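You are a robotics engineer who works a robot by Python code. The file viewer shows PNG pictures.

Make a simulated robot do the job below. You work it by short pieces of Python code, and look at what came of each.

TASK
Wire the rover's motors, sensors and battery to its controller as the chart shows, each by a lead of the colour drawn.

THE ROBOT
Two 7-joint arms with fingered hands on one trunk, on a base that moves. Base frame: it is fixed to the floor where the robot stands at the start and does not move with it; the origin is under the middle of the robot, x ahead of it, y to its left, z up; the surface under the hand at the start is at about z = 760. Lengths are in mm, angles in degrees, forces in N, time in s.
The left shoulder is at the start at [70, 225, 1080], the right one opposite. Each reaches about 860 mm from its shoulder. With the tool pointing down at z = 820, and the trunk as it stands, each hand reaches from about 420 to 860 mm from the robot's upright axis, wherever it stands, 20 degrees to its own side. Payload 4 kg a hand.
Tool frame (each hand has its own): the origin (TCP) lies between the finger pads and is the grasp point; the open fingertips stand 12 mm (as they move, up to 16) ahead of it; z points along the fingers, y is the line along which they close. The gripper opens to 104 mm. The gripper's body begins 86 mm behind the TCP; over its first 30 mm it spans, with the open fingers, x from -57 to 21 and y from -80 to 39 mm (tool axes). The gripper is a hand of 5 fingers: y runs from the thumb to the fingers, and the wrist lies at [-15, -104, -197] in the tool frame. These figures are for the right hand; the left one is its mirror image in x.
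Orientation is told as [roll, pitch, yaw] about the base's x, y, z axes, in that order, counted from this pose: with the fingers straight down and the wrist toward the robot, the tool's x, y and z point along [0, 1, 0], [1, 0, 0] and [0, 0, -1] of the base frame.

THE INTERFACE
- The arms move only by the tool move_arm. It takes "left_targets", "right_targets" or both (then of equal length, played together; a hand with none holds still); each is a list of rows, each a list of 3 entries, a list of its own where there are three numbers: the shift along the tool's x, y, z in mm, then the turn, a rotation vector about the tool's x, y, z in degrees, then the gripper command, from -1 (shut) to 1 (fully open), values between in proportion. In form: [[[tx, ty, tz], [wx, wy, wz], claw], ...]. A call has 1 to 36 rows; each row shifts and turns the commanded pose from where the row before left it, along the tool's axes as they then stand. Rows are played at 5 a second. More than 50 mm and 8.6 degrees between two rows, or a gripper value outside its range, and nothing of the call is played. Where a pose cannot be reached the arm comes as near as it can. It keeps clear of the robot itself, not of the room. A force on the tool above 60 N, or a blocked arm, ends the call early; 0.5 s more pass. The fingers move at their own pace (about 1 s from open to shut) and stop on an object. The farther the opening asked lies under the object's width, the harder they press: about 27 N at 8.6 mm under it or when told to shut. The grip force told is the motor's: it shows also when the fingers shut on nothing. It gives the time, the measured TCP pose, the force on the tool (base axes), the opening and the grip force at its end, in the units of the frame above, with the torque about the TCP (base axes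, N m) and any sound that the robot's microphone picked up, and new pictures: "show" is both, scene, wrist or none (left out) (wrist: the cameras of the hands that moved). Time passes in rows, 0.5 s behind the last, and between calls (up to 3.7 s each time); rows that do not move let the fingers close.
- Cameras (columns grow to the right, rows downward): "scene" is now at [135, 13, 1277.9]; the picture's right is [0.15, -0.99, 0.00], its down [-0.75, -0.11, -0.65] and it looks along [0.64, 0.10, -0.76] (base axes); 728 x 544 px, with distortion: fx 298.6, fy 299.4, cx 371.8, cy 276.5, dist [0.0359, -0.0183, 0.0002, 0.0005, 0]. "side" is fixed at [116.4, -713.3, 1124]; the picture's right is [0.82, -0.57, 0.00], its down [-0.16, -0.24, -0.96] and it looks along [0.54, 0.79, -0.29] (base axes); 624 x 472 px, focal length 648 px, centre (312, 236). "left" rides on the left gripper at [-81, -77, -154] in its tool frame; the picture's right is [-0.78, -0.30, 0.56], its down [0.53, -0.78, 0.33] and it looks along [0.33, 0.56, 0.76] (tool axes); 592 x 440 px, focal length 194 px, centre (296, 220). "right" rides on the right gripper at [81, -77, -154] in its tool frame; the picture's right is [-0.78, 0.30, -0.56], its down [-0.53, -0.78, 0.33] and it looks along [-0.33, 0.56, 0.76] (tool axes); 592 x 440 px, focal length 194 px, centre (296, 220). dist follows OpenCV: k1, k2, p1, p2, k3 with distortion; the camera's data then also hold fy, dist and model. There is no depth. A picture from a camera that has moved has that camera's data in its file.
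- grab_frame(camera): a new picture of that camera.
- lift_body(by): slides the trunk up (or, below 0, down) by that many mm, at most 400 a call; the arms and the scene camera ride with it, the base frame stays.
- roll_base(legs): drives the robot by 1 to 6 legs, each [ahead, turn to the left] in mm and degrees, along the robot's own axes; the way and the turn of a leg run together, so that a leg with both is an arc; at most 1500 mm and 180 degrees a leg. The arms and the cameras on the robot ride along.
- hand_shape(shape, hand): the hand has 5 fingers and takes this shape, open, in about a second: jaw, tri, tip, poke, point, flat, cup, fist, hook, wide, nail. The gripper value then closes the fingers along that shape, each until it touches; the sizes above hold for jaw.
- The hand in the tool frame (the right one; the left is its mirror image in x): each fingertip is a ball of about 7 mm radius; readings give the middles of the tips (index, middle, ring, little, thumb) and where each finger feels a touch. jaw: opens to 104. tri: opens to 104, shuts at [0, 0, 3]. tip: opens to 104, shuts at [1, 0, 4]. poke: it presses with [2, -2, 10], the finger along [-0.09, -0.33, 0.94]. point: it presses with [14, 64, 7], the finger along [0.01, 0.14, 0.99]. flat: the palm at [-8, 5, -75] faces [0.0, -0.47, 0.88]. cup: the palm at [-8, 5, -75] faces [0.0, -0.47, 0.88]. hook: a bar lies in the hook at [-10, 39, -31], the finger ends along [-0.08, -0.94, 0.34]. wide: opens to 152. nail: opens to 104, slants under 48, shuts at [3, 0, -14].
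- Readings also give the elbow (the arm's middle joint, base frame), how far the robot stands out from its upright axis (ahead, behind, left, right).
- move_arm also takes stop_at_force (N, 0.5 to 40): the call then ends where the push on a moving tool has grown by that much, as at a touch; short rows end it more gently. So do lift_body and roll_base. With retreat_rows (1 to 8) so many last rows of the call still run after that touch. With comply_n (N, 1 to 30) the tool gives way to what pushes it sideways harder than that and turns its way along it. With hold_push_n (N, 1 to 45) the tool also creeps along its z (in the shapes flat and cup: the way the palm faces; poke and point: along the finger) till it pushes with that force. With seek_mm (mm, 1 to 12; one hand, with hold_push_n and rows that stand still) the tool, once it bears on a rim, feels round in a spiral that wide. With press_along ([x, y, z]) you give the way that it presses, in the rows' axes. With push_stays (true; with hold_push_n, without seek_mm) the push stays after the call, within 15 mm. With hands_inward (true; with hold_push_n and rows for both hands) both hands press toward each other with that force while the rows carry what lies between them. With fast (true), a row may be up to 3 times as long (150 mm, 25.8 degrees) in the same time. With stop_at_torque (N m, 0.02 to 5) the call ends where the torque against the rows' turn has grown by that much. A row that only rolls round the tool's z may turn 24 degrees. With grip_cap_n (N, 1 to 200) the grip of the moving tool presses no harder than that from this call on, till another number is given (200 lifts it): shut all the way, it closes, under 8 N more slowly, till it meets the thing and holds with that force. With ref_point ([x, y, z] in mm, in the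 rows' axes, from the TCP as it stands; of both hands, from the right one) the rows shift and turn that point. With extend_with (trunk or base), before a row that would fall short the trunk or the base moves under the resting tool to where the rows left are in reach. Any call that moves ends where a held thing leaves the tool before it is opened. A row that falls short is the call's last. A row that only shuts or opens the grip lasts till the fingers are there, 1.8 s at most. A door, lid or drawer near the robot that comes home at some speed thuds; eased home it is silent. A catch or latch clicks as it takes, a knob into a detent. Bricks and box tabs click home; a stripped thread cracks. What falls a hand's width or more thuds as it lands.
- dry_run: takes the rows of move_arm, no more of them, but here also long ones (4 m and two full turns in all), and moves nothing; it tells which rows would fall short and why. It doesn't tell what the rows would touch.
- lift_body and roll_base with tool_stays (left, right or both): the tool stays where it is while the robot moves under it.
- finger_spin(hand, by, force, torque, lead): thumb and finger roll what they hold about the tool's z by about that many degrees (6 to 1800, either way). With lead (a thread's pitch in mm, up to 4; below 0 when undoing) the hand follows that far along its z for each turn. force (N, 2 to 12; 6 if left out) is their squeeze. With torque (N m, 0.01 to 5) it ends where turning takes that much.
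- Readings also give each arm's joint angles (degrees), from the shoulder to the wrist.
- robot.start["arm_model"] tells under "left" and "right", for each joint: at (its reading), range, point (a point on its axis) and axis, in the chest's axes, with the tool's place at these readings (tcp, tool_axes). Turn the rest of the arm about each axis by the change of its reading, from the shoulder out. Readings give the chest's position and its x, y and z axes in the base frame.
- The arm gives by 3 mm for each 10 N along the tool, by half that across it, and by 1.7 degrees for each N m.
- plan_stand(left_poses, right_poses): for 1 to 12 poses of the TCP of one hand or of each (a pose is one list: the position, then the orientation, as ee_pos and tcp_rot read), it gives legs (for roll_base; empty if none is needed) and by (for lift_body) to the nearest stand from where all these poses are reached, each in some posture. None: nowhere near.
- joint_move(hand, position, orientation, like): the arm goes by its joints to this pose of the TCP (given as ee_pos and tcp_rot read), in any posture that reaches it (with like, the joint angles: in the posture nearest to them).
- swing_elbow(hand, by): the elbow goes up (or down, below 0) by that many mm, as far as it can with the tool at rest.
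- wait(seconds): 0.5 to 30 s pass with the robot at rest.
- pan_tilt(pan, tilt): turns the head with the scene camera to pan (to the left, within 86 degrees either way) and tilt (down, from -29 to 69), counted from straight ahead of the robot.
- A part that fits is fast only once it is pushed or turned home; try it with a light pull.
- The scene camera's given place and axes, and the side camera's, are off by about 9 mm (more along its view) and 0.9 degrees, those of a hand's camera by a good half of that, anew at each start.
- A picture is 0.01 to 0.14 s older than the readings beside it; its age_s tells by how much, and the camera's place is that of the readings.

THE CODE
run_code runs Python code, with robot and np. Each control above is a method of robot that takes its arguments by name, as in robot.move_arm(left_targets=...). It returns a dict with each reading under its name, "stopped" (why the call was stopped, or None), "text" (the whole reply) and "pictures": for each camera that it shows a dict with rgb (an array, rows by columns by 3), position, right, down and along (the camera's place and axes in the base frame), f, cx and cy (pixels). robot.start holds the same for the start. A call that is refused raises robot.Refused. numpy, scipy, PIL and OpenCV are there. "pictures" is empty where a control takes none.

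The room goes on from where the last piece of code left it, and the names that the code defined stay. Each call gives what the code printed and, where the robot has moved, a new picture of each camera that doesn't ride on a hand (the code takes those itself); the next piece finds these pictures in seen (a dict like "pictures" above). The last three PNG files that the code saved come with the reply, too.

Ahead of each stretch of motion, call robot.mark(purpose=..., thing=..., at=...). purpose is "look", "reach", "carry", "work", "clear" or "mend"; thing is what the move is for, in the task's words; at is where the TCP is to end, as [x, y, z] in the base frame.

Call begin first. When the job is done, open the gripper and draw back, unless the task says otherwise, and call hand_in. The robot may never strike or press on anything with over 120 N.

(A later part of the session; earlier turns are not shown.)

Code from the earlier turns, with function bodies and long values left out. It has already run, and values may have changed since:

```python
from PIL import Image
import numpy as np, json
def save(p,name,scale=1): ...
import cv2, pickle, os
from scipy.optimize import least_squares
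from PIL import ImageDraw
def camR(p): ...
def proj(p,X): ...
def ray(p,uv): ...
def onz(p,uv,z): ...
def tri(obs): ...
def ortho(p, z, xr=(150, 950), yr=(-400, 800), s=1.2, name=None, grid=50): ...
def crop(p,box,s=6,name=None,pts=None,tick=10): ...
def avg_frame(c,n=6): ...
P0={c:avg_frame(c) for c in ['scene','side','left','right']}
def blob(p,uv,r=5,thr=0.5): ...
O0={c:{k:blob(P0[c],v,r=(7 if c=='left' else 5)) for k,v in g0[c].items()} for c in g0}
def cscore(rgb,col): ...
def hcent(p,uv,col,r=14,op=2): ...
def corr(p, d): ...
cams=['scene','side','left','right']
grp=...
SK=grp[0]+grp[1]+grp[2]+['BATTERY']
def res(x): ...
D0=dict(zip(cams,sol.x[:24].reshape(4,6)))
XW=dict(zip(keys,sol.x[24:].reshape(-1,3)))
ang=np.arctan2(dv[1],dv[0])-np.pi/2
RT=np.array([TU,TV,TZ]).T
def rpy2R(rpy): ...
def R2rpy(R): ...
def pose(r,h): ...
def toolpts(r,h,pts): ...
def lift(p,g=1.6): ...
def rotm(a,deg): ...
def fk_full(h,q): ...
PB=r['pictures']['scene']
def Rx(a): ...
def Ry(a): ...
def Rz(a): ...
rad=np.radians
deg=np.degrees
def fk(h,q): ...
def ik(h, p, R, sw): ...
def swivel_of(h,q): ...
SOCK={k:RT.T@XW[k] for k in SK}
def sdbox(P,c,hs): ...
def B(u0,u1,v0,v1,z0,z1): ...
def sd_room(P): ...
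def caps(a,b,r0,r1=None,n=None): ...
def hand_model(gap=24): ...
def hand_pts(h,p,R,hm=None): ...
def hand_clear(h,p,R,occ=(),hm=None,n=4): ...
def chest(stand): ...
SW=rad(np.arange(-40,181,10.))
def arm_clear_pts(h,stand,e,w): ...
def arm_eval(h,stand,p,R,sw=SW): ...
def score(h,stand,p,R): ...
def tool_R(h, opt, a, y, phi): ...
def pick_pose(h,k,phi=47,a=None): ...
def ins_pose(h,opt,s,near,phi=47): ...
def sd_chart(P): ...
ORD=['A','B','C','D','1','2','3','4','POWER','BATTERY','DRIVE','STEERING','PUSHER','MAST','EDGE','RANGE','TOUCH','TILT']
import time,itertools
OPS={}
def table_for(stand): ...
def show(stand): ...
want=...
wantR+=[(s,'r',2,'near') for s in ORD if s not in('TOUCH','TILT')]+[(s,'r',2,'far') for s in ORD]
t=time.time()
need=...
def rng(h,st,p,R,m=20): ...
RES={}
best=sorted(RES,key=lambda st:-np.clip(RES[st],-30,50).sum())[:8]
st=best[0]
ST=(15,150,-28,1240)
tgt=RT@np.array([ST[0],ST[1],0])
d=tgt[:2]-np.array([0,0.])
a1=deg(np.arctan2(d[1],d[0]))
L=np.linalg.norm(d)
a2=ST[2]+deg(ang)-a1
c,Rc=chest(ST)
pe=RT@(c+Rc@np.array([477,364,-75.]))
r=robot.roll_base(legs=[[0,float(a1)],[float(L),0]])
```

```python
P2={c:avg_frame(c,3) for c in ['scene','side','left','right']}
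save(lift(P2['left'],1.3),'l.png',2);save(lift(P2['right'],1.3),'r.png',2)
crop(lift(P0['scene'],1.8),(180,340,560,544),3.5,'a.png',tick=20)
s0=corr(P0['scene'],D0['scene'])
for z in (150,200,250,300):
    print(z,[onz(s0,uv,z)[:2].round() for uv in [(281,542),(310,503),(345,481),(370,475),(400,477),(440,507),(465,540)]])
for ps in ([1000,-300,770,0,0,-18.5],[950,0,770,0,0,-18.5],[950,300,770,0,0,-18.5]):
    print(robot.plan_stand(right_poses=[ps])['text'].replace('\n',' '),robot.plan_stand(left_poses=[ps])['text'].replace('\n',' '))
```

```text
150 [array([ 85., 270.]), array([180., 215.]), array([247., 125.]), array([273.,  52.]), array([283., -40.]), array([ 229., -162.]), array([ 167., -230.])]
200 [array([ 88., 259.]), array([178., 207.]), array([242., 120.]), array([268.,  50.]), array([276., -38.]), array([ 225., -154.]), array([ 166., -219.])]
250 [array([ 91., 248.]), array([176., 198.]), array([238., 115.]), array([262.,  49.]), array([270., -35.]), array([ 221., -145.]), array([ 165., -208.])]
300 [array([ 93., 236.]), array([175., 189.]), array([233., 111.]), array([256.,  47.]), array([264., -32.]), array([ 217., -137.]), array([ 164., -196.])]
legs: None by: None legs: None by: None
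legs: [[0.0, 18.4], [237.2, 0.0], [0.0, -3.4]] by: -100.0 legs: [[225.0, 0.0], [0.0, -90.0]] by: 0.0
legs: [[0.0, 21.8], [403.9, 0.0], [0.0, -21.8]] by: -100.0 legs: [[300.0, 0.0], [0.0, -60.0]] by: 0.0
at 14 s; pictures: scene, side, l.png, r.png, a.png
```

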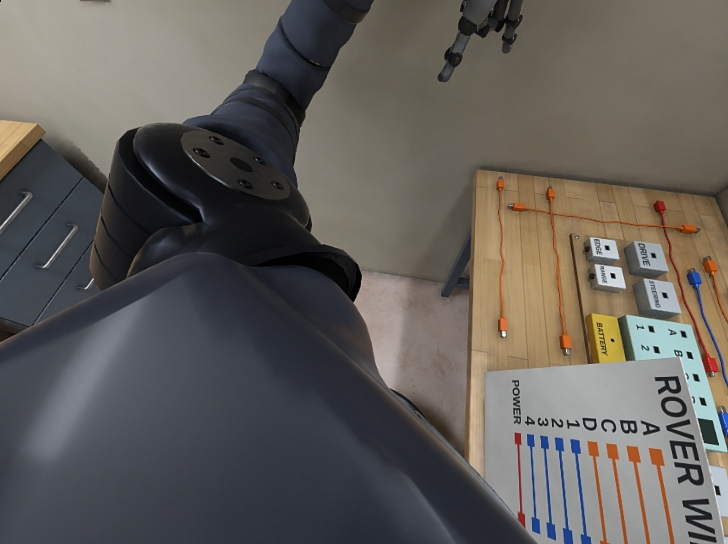

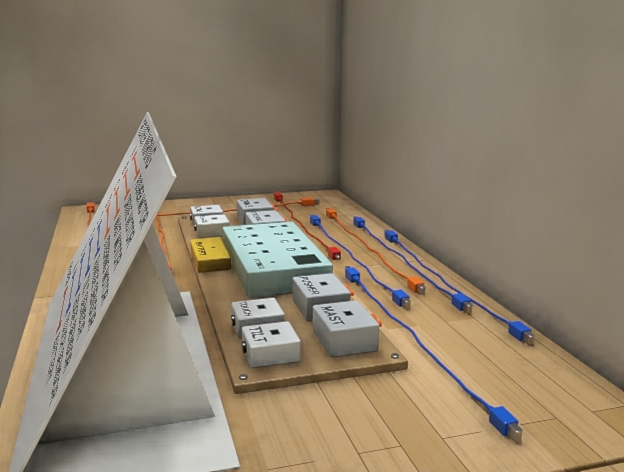

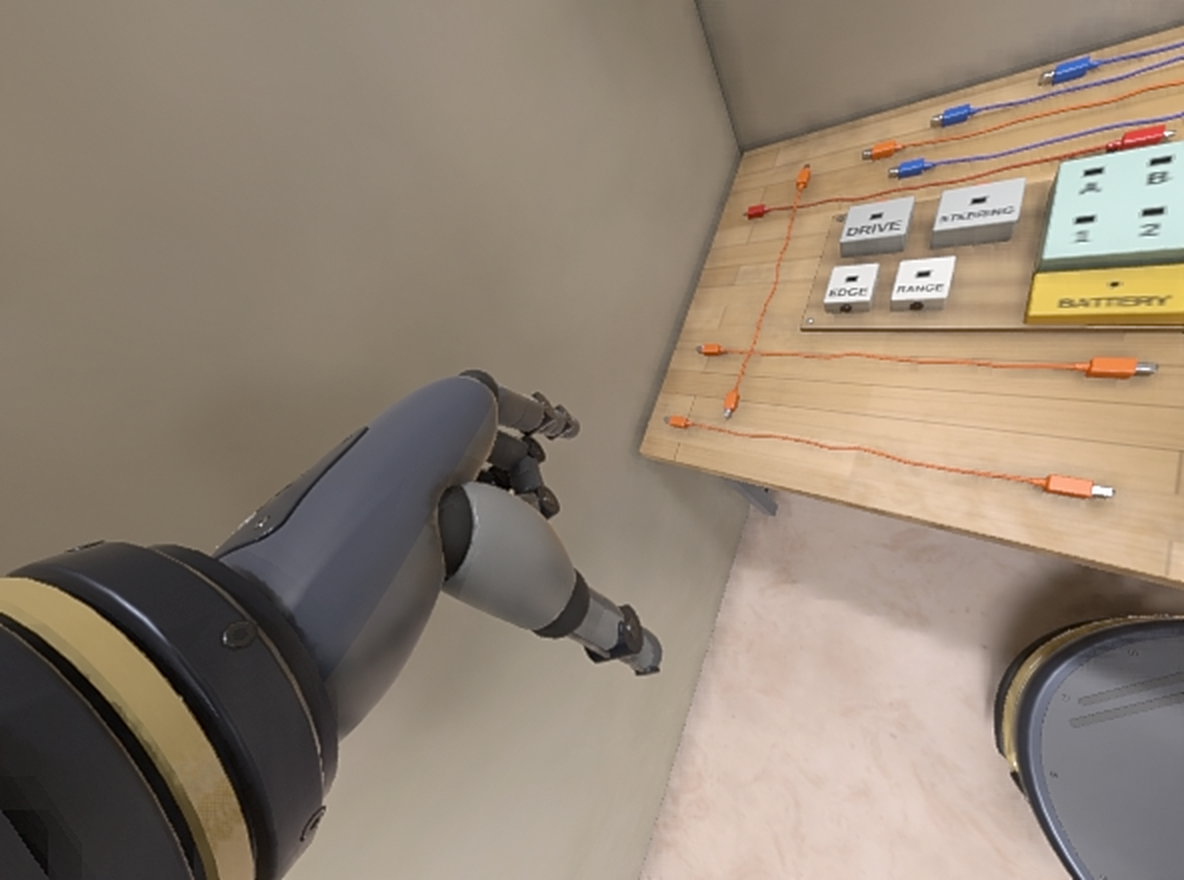

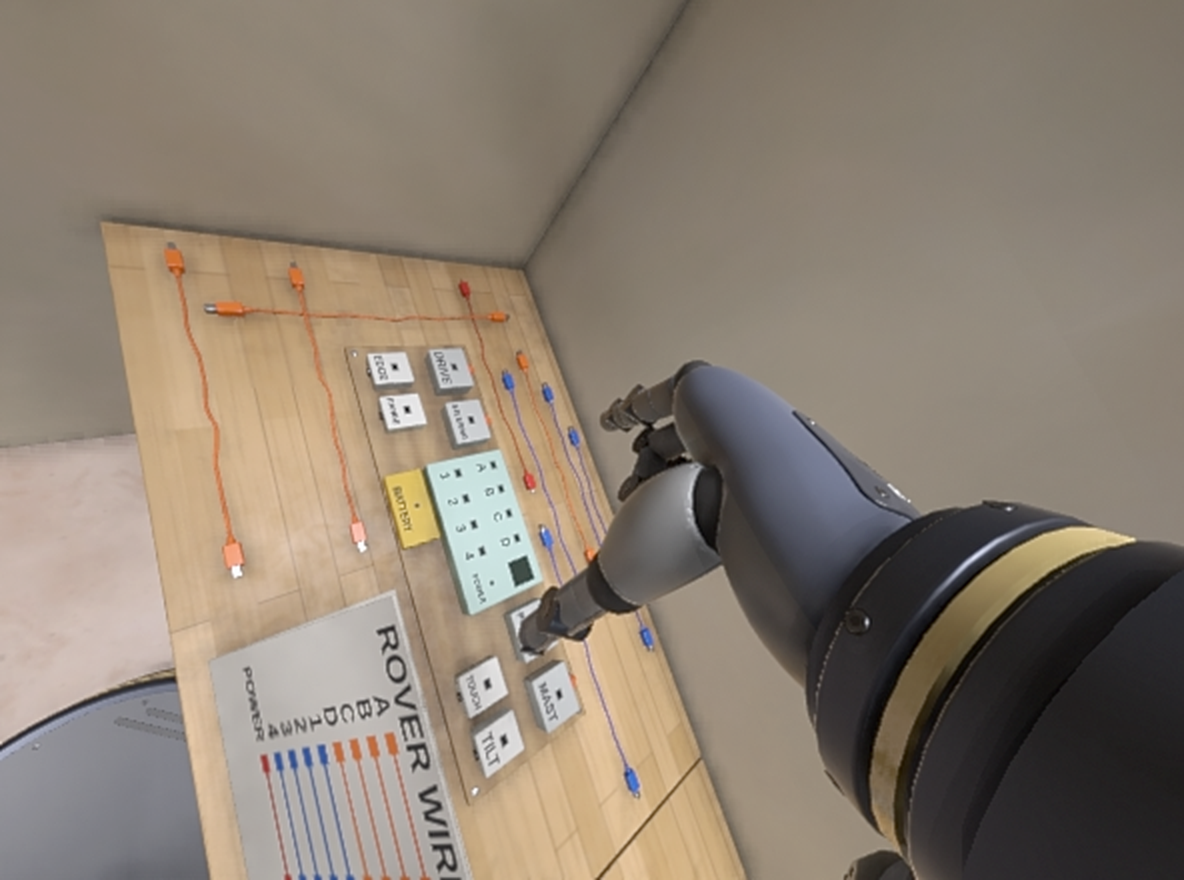

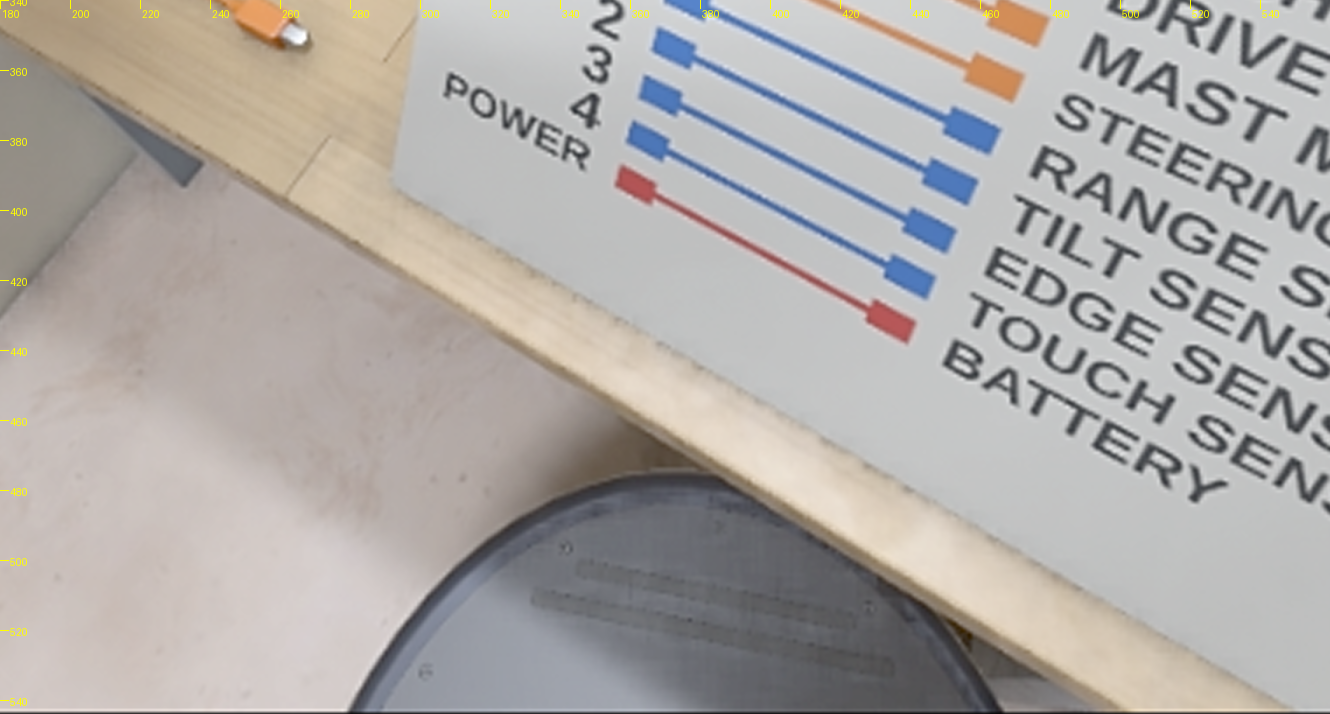

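```python
def stand_of(r):
    c=np.array(r['chest position'])@RT; ax=np.array(r['chest axes'][0])@RT
    return (c[0],c[1],deg(np.arctan2(ax[1],ax[0])),c[2])
s=stand_of(r); print(s)
p1=np.array(s[:2])-100*np.array([np.cos(rad(s[2])),np.sin(rad(s[2]))]); d=np.array([12,150])-p1; h1=deg(np.arctan2(d[1],d[0]))
robot.mark(purpose='mend',thing='way to the orange leads, round the blocked spot',at=[float(x) for x in pe.round()])
r=robot.roll_base(legs=[[-100,0],[0,float(h1-s[2])],[float(np.linalg.norm(d)),0]]); print(r['stopped'],stand_of(r),r['robot x, y, heading'],np.array(r['left_ee_pos'])@RT)
```

```text
(np.float64(0.8532517156330183), np.float64(0.6016323709453397), np.float64(45.14336112632787), np.float64(1241.0))
None (np.float64(11.43048615878693), np.float64(153.1282599201525), np.float64(69.70354332293138), np.float64(1240.2)) [61.4, 140.0, 51.6] [-165.15  726.63 1165.1 ]
at 19 s; pictures: scene, side
```

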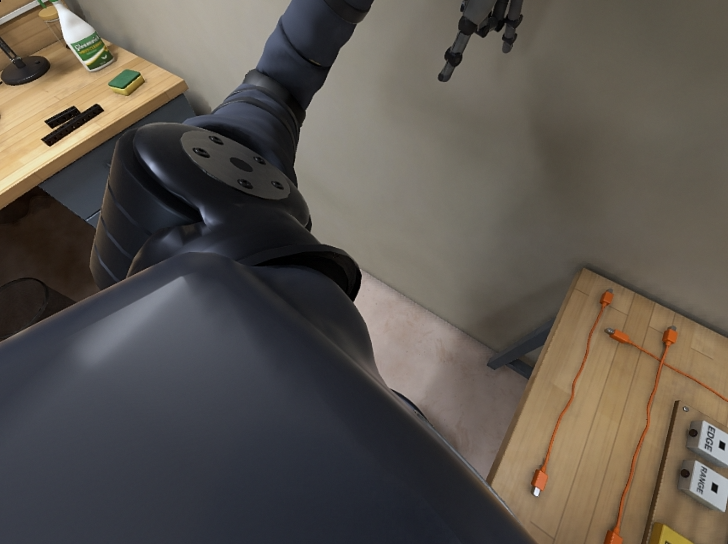

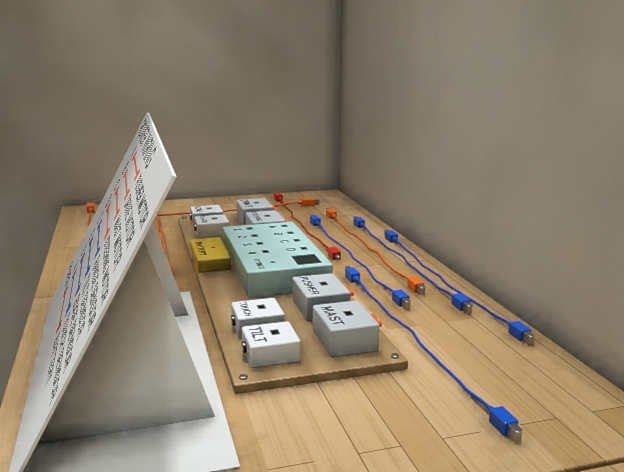

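```python
s=stand_of(r)
robot.mark(purpose='reach',thing='orange leads at the left of the table',at=[float(x) for x in pe.round()])
r=robot.roll_base(legs=[[0,float(-28-s[2])]]); print(r['stopped'],stand_of(r),r['robot x, y, heading'])
r=robot.pan_tilt(pan=50,tilt=54); print(r['text'])
S=r
P3={c:avg_frame(c,4) for c in ['scene','side','left','right']}
save(P3['left'],'l.png',2);save(P3['right'],'r.png',2);save(P3['scene'],'s.png',2)
```

```text
None (np.float64(11.590229355913156), np.float64(151.38915609606036), np.float64(-28.278002039653057), np.float64(1240.4)) [59.7, 142.3, -46.8]
t: 24.1
left_ee_pos: [650.3, 42.2, 1165.2]
left_tcp_rot: [0.0, 0.0, -46.7]
left_ft_force: [0.1, 0.1, -0.4]
left_torque: [-0.02, 0.04, 0.02]
left_finger_gap: 104.0
left_finger_force: 0.0
left_shape: tip
left_fingertips: [[0.4, 57.5, 2.6], [9.1, -3.1, -46.3], [25.3, -7.2, -54.6], [36.2, -8.1, -61.6], [0.7, -60.2, 1.9]]
left_joint angles: [44.8, 56.7, -4.1, 118.7, 62.3, -109.1, 27.5]
left_elbow: [569.8, 330.7, 1124.5]
right_ee_pos: [318.1, -297.4, 1247.4]
right_tcp_rot: [0.0, 0.0, -46.7]
right_ft_force: [0.1, 0.1, -0.1]
right_torque: [0.0, 0.0, 0.03]
right_finger_gap: 103.9
right_finger_force: 0.1
right_shape: tip
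right_fingertips: [[0.2, 58.5, 1.5], [-8.2, -3.4, -46.9], [-24.5, -6.9, -55.6], [-36.3, -9.1, -60.9], [-0.1, -59.3, 2.5]]
right_joint angles: [92.8, 30.3, -53.3, 111.3, 67.0, -115.2, 66.2]
right_elbow: [33.0, -380.8, 1267.1]
trunk travel left (down, up): [-735.0, 205.0]
robot x, y, heading: [59.7, 142.3, -46.7]
stands out: [564.0, 270.0, 580.0, 454.0]
chest position: [59.2, 140.1, 1240.4]
chest axes: [[0.6858, -0.7278, -0.0001], [0.7278, 0.6858, 0.0], [0.0001, -0.0001, 1.0]]
head pan, tilt: [49.9, 54.1]
stops so far: 1
at 24 s; pictures: scene, side, l.png, r.png, s.png
```

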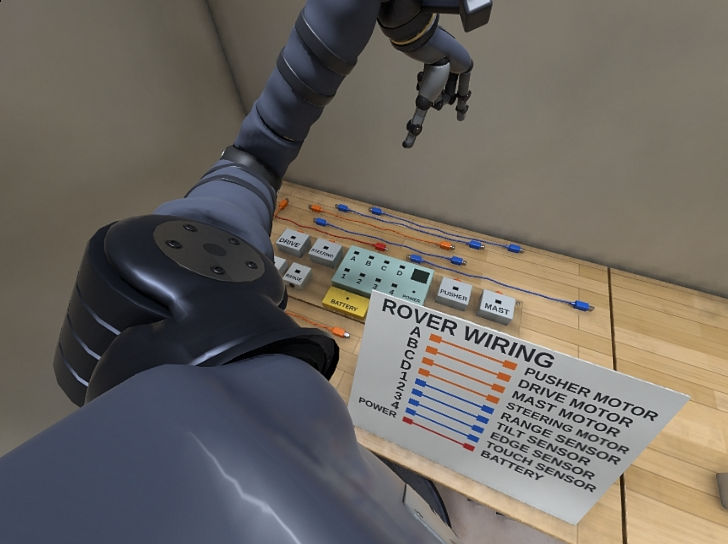

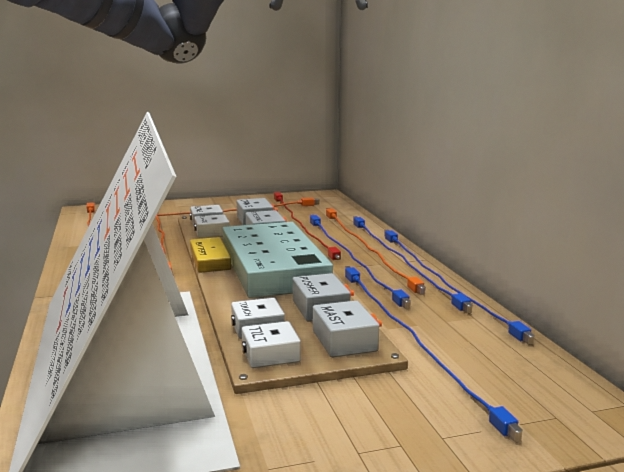

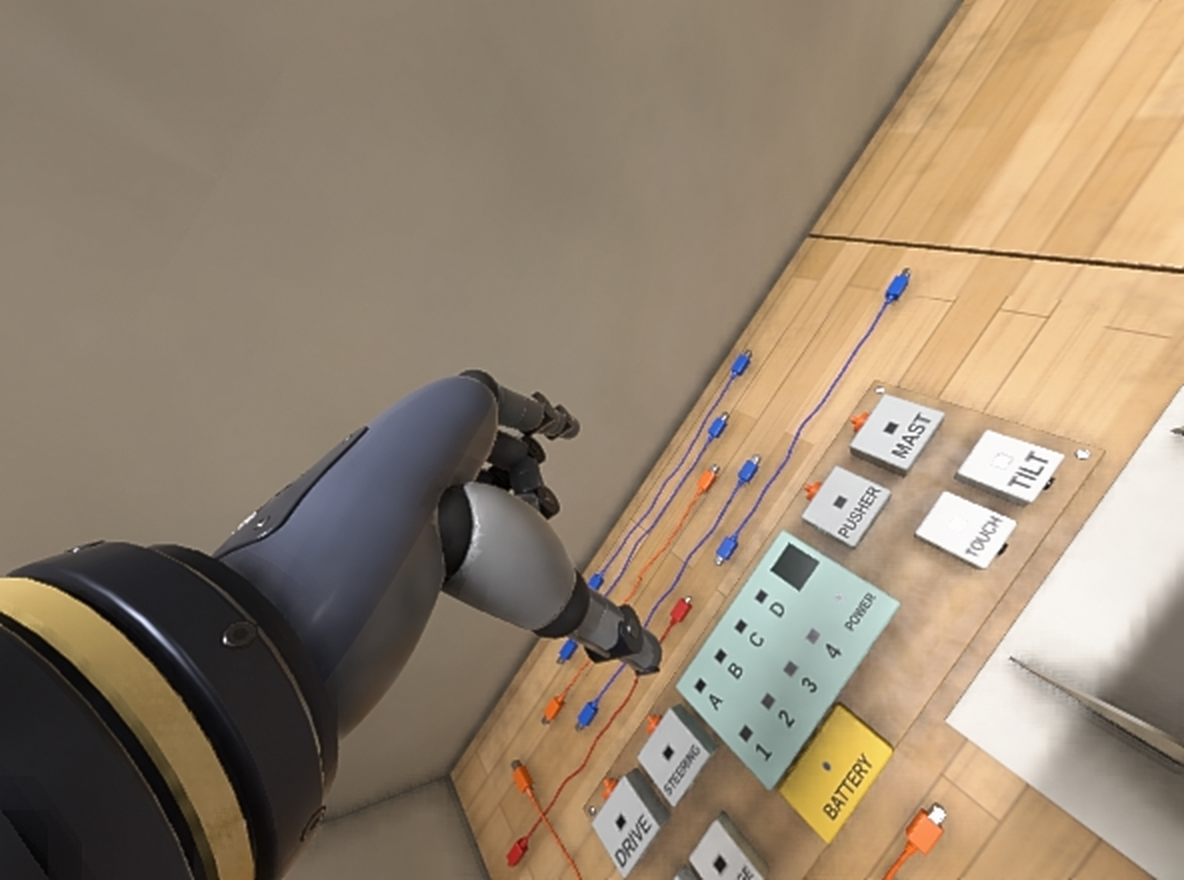

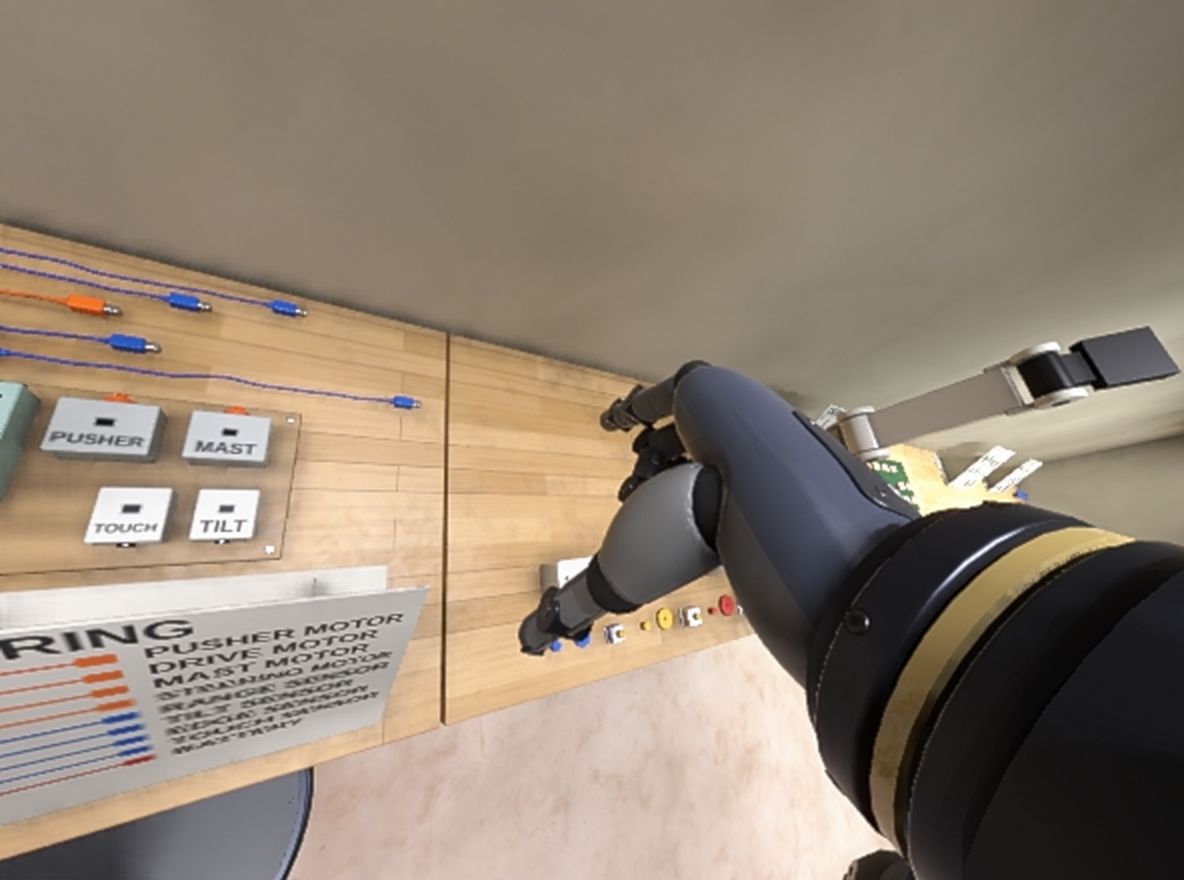

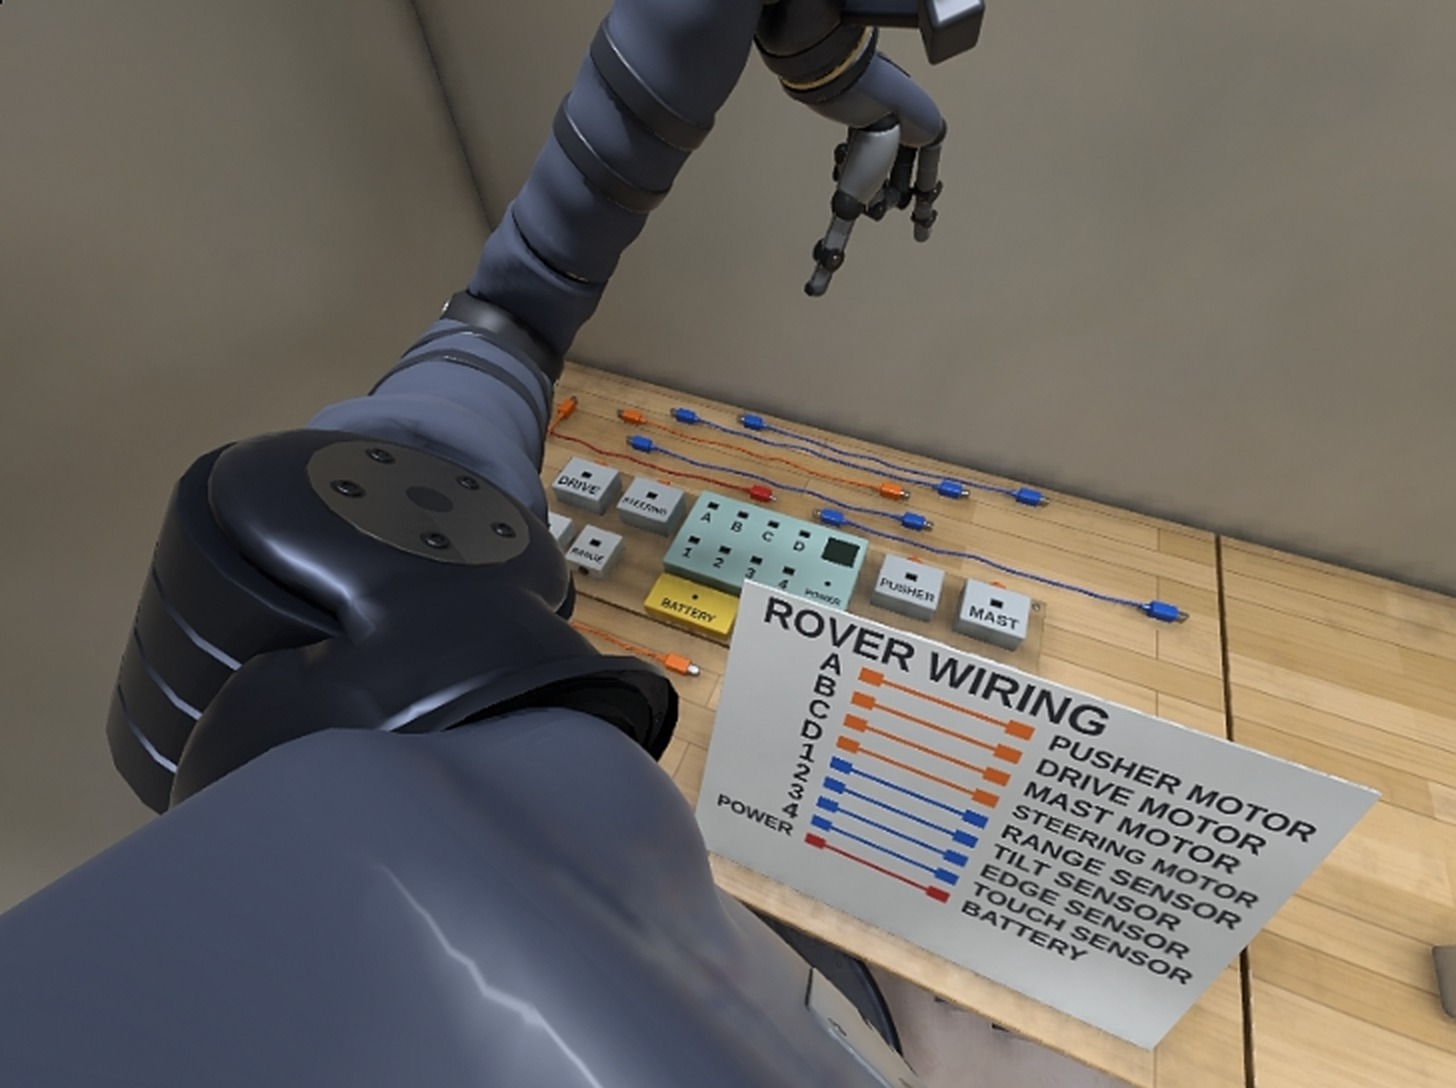

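```python
def toT(p):
    q=dict(p); q['position']=np.asarray(p['position'],float)@RT
    for k in ('right','down','along'): q[k]=np.asarray(p[k],float)@RT
    return q
DC={k:v.copy() for k,v in D0.items()}
def C(p,c): return corr(toT(p),DC[c])
PT={k:RT.T@v for k,v in XW.items()}
VIEWS=[dict(cam=c,p=toT(P0[c]),obs={k:v for k,v in O0[c].items() if k in PT and k not in('O1R','O2R')},grp=0) for c in cams]
def autosock(p,c,names=None,tol=3.5,minc=45):
    q=C(p,c); g=np.asarray(p['rgb'],float).mean(2); H,W=g.shape; out={}
    for k in names or SK:
        uv=proj(q,SOCK[k]); cs=proj(q,SOCK[k]+np.array([[4.5,6.5,0],[4.5,-6.5,0],[-4.5,6.5,0],[-4.5,-6.5,0]]))
        rr=int(np.abs(cs-uv).max()+2.5)
        if not(rr+4<uv[0]<W-rr-5 and rr+4<uv[1]<H-rr-5) or rr>40: continue
        try: b=blob(p,uv,r=rr)
        except Exception as e: continue
        x0,y0=int(round(b[0])),int(round(b[1])); w=g[y0-rr:y0+rr+1,x0-rr:x0+rr+1]
        if np.linalg.norm(b-uv)<tol and np.percentile(w,50)-g[y0,x0]>minc and np.percentile(w,50)>90: out[k]=b
    return out
def addview(p,c,grp,names=None,tol=3.5,extra={}):
    o=autosock(p,c,names,tol); q=C(p,c)
    print(c,{k:tuple((v-proj(q,SOCK[k])).round(1).tolist()) for k,v in o.items()})
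    o.update(extra); VIEWS.append(dict(cam=c,p=toT(p),obs=o,grp=grp))
addview(P2['left'],'left',1); addview(P2['right'],'right',1,[k for k in SK if k!='PUSHER']); addview(P2['scene'],'scene',1,['EDGE','RANGE','DRIVE','STEERING','A','B','1','2','BATTERY'])
addview(PB,'scene',0,['EDGE','RANGE','DRIVE','STEERING','1'])
addview(P3['left'],'left',2,[k for k in SK if k not in('TOUCH','TILT','POWER')]); addview(P3['right'],'right',2); addview(P3['scene'],'scene',2,[k for k in SK if k not in('TOUCH','TILT','EDGE')])
def BA(verbose=True):
    global SOCK
    ks=list(PT); nv=len(VIEWS); n0=24+3*len(ks); ng=3
    def unpack(x): return x[:24].reshape(4,6),dict(zip(ks,x[24:n0].reshape(-1,3))),x[n0:n0+6*nv].reshape(nv,6),x[n0+6*nv:].reshape(ng,3)
    def f(x):
        D,X,E,G=unpack(x); r=[]
        for V,e in zip(VIEWS,E):
            if not V['obs']: r+=list(e); continue
            q=corr(corr(V['p'],D[cams.index(V['cam'])]),e); kk=list(V['obs']); Y=np.array([X[k] for k in kk])
            if V['grp']!=2 and V['cam']!='side':
                g=G[V['grp']]; Y=Y@Rz(np.array(rad(g[2]))).T+[g[0],g[1],0]
            w=np.array([1/0.15 if k in SK else 1/0.5 for k in kk])
            r+=list(((proj(q,Y)-np.array([V['obs'][k] for k in kk]))*w[:,None]).ravel())
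            r+=list(e[:3]/0.3)+list(e[3:]/0.06)
        for i in range(4):
            sp,sr=(np.array([5,5,12]),0.52) if i<2 else (np.array([3,3,6]),0.3)
            r+=list(D[i,:3]/sp)+list(D[i,3:]/sr)
        r+=list((G/[1.5,1.5,0.15]).ravel())
        for g in grp:
            z=np.array([X[k][2] for k in g if k in X]); r+=list((z-z.mean())/0.2)
        return np.array(r)
    x0=np.r_[np.array([DC[c] for c in cams]).ravel(),np.array([PT[k] for k in ks]).ravel(),np.zeros(6*nv+3*ng)]
    sol=least_squares(f,x0,loss='soft_l1',max_nfev=25)
    D,X,E,G=unpack(sol.x)
    for i,c in enumerate(cams): DC[c]=D[i]
    PT.update(X); SOCK={k:PT[k] for k in SK}
    if verbose:
        print('cost',sol.cost,len(sol.fun));print(DC);print(G);print(E)
        for k in ORD: print(k,PT[k])
t=time.time(); BA(); print(time.time()-t)
for k in PT:
    if k not in SK: print(k,PT[k])
```

```text
left {'A': (-1.5, 0.1), '1': (-1.6, 0.0), '2': (-1.7, 0.0), 'DRIVE': (-1.3, -0.0), 'STEERING': (-1.2, -0.1), 'EDGE': (-0.9, -0.2), 'RANGE': (-1.3, -0.1), 'BATTERY': (-1.6, -0.1)}
right {'A': (-0.1, -0.4), 'B': (-0.2, -0.4), 'C': (-0.1, -0.4), 'D': (-0.1, -0.4), '1': (-0.1, -0.4), '2': (-0.1, -0.4), '3': (-0.1, -0.4), '4': (-0.2, -0.4), 'POWER': (-0.1, -0.3), 'DRIVE': (-0.1, -0.4), 'STEERING': (-0.1, -0.5), 'MAST': (-0.2, -0.2), 'EDGE': (-0.1, -0.5), 'RANGE': (-0.1, -0.4), 'TOUCH': (-0.2, -0.3), 'TILT': (-0.3, -0.3), 'BATTERY': (-0.2, -0.3)}
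scene {'EDGE': (-0.5, 0.2), 'RANGE': (-0.7, 0.1), 'DRIVE': (-0.5, 0.3), 'STEERING': (-0.6, 0.3), 'A': (-1.0, 0.5), 'B': (-1.0, 0.6), '1': (-0.9, 0.4), '2': (-1.0, 0.5), 'BATTERY': (-0.9, 0.4)}
scene {'EDGE': (-0.2, 0.2), 'RANGE': (-0.3, 0.3), 'DRIVE': (-0.1, 0.2), 'STEERING': (-0.1, 0.4), '1': (-0.4, 0.7)}
left {'A': (0.6, 0.4), 'B': (0.6, 0.4), 'C': (0.5, 0.4), 'D': (0.4, 0.4), '1': (0.6, 0.6), '2': (0.6, 0.6), '3': (0.6, 0.4), '4': (0.4, 0.5), 'DRIVE': (0.6, 0.4), 'STEERING': (0.5, 0.4), 'PUSHER': (0.4, 0.3), 'MAST': (0.4, 0.3), 'BATTERY': (0.6, 0.6)}
right {'PUSHER': (0.9, -0.6), 'MAST': (0.6, -0.5), 'TOUCH': (0.6, -0.6), 'TILT': (0.4, -0.5)}
scene {'A': (-0.2, -0.1), 'B': (-0.2, -0.1), 'C': (-0.1, -0.1), 'D': (-0.2, -0.1), '1': (-0.2, -0.1), '2': (-0.2, -0.1), '3': (-0.2, -0.1), '4': (-0.3, -0.0), 'POWER': (-0.2, 0.0), 'DRIVE': (-0.2, -0.2), 'STEERING': (-0.2, -0.2), 'PUSHER': (-0.1, 0.0), 'MAST': (-0.3, 0.0), 'RANGE': (-0.2, -0.1), 'BATTERY': (-0.2, -0.1)}
cost 34.80328683981737 537
{'scene': array([-4.07,  2.87, 20.21, -0.57, -0.42,  0.05]), 'side': array([ 1.47, -0.34, -0.47, -0.44,  0.2 , -0.15]), 'left': array([-1.71, -2.82,  0.76, -0.18,  0.05, -0.26]), 'right': array([ 6.43,  3.82, -4.6 ,  0.03, -0.2 ,  0.41])}
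[[ 0.58 -0.58 -0.  ]
 [ 0.23  0.19 -0.01]
 [ 0.    0.    0.  ]]
[[-0.03  0.09  0.04 -0.02 -0.    0.06]
 [ 0.01 -0.   -0.   -0.    0.   -0.  ]
 [ 0.    0.05 -0.03 -0.04  0.   -0.03]
 [ 0.07 -0.04 -0.01  0.01  0.01  0.04]
 [ 0.09  0.07 -0.05 -0.03  0.07  0.03]
 [-0.   -0.01  0.03  0.01  0.    0.01]
 [ 0.03 -0.07  0.03  0.04  0.01 -0.03]
 [ 0.02 -0.04 -0.01  0.01  0.01 -0.01]
 [-0.1  -0.15  0.08  0.09 -0.07 -0.  ]
 [-0.04  0.08 -0.03 -0.02 -0.03 -0.04]
 [-0.03  0.04 -0.05 -0.03 -0.01 -0.01]]
A [588.4  394.12 811.41]
B [588.41 352.12 811.44]
C [588.29 310.07 811.51]
D [588.28 268.07 811.45]
1 [528.33 394.1  811.5 ]
2 [528.32 352.09 811.51]
3 [528.24 310.06 811.54]
4 [528.34 268.09 811.51]
POWER [528.27 219.14 811.43]
BATTERY [462.38 364.05 793.49]
DRIVE [577.48 579.34 807.33]
STEERING [577.41 479.18 807.36]
PUSHER [577.3  129.06 807.33]
MAST [577.31  29.14 807.28]
EDGE [485.44 589.24 799.59]
RANGE [485.42 514.21 799.48]
TOUCH [485.24  93.93 799.44]
TILT [485.32  18.91 799.44]
20.146695613861084
B1L [692.84 559.89 768.35]
B1R [695.29 145.13 768.43]
B2L [773.45 523.91 768.35]
B2R [772.49 108.74 768.4 ]
B3L [798.44 419.52 768.37]
B3R [797.11   5.37 768.39]
B4L [662.   248.77 768.35]
B4R [ 667.65 -165.33  768.39]
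O1L [256.75 780.47 768.36]
O1R [263.05 358.74 768.37]
O2R [380.31 360.03 768.37]
O3F [716.81 707.02 768.35]
O4L [739.2  600.68 768.33]
O4R [736.89 186.29 768.42]
RL [666.22 770.72 768.35]
RR [665.56 357.92 768.39]
ch1a [300.74 147.46 904.71]
ch1b [300.84  37.98 904.73]
chA1 [347.21 147.76 983.98]
chA2 [347.34  37.56 983.86]
cornerBL [835.   842.68 759.41]
cornerFL [194.52 838.23 761.07]
footL [412.2  261.08 762.11]
footR [ 412.3  -158.95  761.98]
screwBR [616.09 -23.63 772.34]
screwFL [439.96 632.1  772.36]
screwFR [440.07 -24.13 772.35]
at 24 s; pictures: none, as the robot has not moved
```

```python
DIM=dict(L=27.,W=15.,H=16.,tl=12.,tw=7.5,th=11.5,rl=9.,rr=3.2)
def plug_parts(dm=None,red=False):
    d=dm or DIM; s=np.array(list(itertools.product((-1,1),repeat=3)),float)
    b=0.6
    hs=np.array([d['L']/2,d['W']/2,d['H']/2]); house=np.concatenate([s*(hs-np.array(o)*b) for o in ([0,1,1],[1,0,1],[1,1,0])])
    a=np.linspace(0,2*np.pi,10,endpoint=False); circ=np.c_[0*a,np.cos(a),np.sin(a)]
    tong=np.r_[circ*2.75+[d['L']/2,0,0],circ*2.75+[d['L']/2+d['tl'],0,0]] if red else s*[d['tl']/2,d['tw']/2,d['th']/2]+[d['L']/2+d['tl']/2,0,0]
    rel=np.r_[circ*d['rr']+[-d['L']/2,0,0],circ*2.3+[-d['L']/2-d['rl'],0,0]]
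    cord=np.r_[circ*1.9+[-d['L']/2,0,0],circ*1.9+[-d['L']/2-d['rl']-8,0,0]]
    return house,tong,rel,cord
def hull_sd(uv,G):
    hp=cv2.convexHull(uv.astype(np.float32),returnPoints=False).ravel(); P=uv[hp]; E=np.roll(P,-1,0)-P; n=np.c_[E[:,1],-E[:,0]]; n/=np.linalg.norm(n,axis=1)[:,None]+1e-9
    if ((P.mean(0)-P[0])@n[0])>0: n=-n
    return (G@n.T-(P*n).sum(1)).max(-1)
from scipy.special import erf
def render(q,c,R,G,dm=None,red=False,sig=0.6):
    A=[0.5-0.5*erf(hull_sd(proj(q,P@R.T+c),G)/(sig*1.414)) for P in plug_parts(dm,red)]
    a=np.maximum(A[0],np.maximum(A[2],A[3]))
    front=((np.asarray(q['position'])-c)@R[:,0])>(dm or DIM)['L']/2
    if front: a=a*(1-A[1]); tg=A[1]
    else: tg=A[1]*(1-a)
    return a,tg
def alpha(rgb,col):
    a=np.asarray(rgb,float); R,G,Bl=a[...,0],a[...,1],a[...,2]
    if col=='B': return (Bl-R)/(G+15)
    if col=='O': return (R-1.25*G+0.15*Bl)/(R+15)
    return (R-G)/(R+15)
def patch(q,c,R,col,pad=4):
    uv=proj(q,np.concatenate(plug_parts()[:3])@R.T+c); H,W=q['rgb'].shape[:2]
    x0,y0=np.maximum(np.floor(uv.min(0)-pad),0).astype(int); x1,y1=np.minimum(np.ceil(uv.max(0)+pad),[W-1,H-1]).astype(int)
    if x1-x0<6 or y1-y0<6: return None
    G=np.stack(np.meshgrid(np.arange(x0,x1+1),np.arange(y0,y1+1)),-1).astype(float)
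    return G,np.asarray(q['rgb'],float)[y0:y1+1,x0:x1+1]
def lieR(yaw,pitch=0,roll=0): return Rz(np.array(rad(yaw)))@Ry(np.array(rad(pitch)))@Rx(np.array(rad(roll)))
def overlay(q,c,R,red=False,s=10,pad=8,extra=None,g=1.0):
    parts=plug_parts(None,red); uv=proj(q,np.concatenate(parts[:3])@R.T+c); ctr=(uv.min(0)+uv.max(0))/2; hw=(uv.max(0)-uv.min(0)).max()/2+pad
    s=520/(2*hw); x0,y0=np.round(ctr-hw); im=crop(lift(q,g) if g!=1 else q,(x0,y0,x0+np.round(2*hw),y0+np.round(2*hw)),s); d=ImageDraw.Draw(im)
    for P,cl in zip(parts[:3],[(0,255,0),(255,0,255),(0,255,255)]):
        u=proj(q,P@R.T+c); hp=cv2.convexHull(u.astype(np.float32)).reshape(-1,2); hp=(hp-[x0,y0])*s
        d.line([tuple(x) for x in np.r_[hp,hp[:1]]],fill=cl)
    for P in (extra or []):
        u=(proj(q,np.asarray(P,float))-[x0,y0])*s
        if len(u)==1: d.ellipse([tuple(u[0]-2),tuple(u[0]+2)],outline=(255,255,0))
        else: d.line([tuple(x) for x in u],fill=(255,255,0))
    return im.resize((520,520))
def sheet(ims,name,n=3):
    W,H=ims[0].size; rows=(len(ims)+n-1)//n; out=Image.new('RGB',(W*min(n,len(ims)),H*rows))
    for i,im in enumerate(ims): out.paste(im,((i%n)*W,(i//n)*H))
    out.save(name)
YAW={'L':90,'R':-90,'F':0,'N':180}
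def chroma(w,col):
    # linear in the pixel values, about zero on wood and on grey
    R,G,Bl=w[...,0],w[...,1],w[...,2]
    return (Bl-2*G+R)*0.5+0.0 if col=='B' else (R-2*G+Bl)
def resid_view(q,G,w,c,R,col,dm=None,mask=None):
    a,tg=render(q,c,R,G,dm,col=='R'); y=alpha(w,col)
    return a,tg,y
qs={'side':C(P2['side'],'side'),'l0':C(P0['left'],'left'),'r0':C(P0['right'],'right'),'l2':C(P2['left'],'left'),'l3':C(P3['left'],'left'),'r3':C(P3['right'],'right'),'r2':C(P2['right'],'right'),'s0':C(P0['scene'],'scene')}
PT['O1R']=np.array([257.6,366.9,768.4]);PT['O2R']=np.array([384.2,354.7,768.4])
ims=[overlay(qs[v],PT[k],lieR(YAW[k[-1]]),k[0]=='R') for v,k in [('side','B4R'),('side','B3R'),('side','O3F'),('l0','B1R'),('l0','O1R'),('l2','O1R'),('l3','B4R'),('r3','B1R'),('r0','RR')]]
sheet(ims,'a.png')
```

```text
at 24 s; pictures: a.png
```

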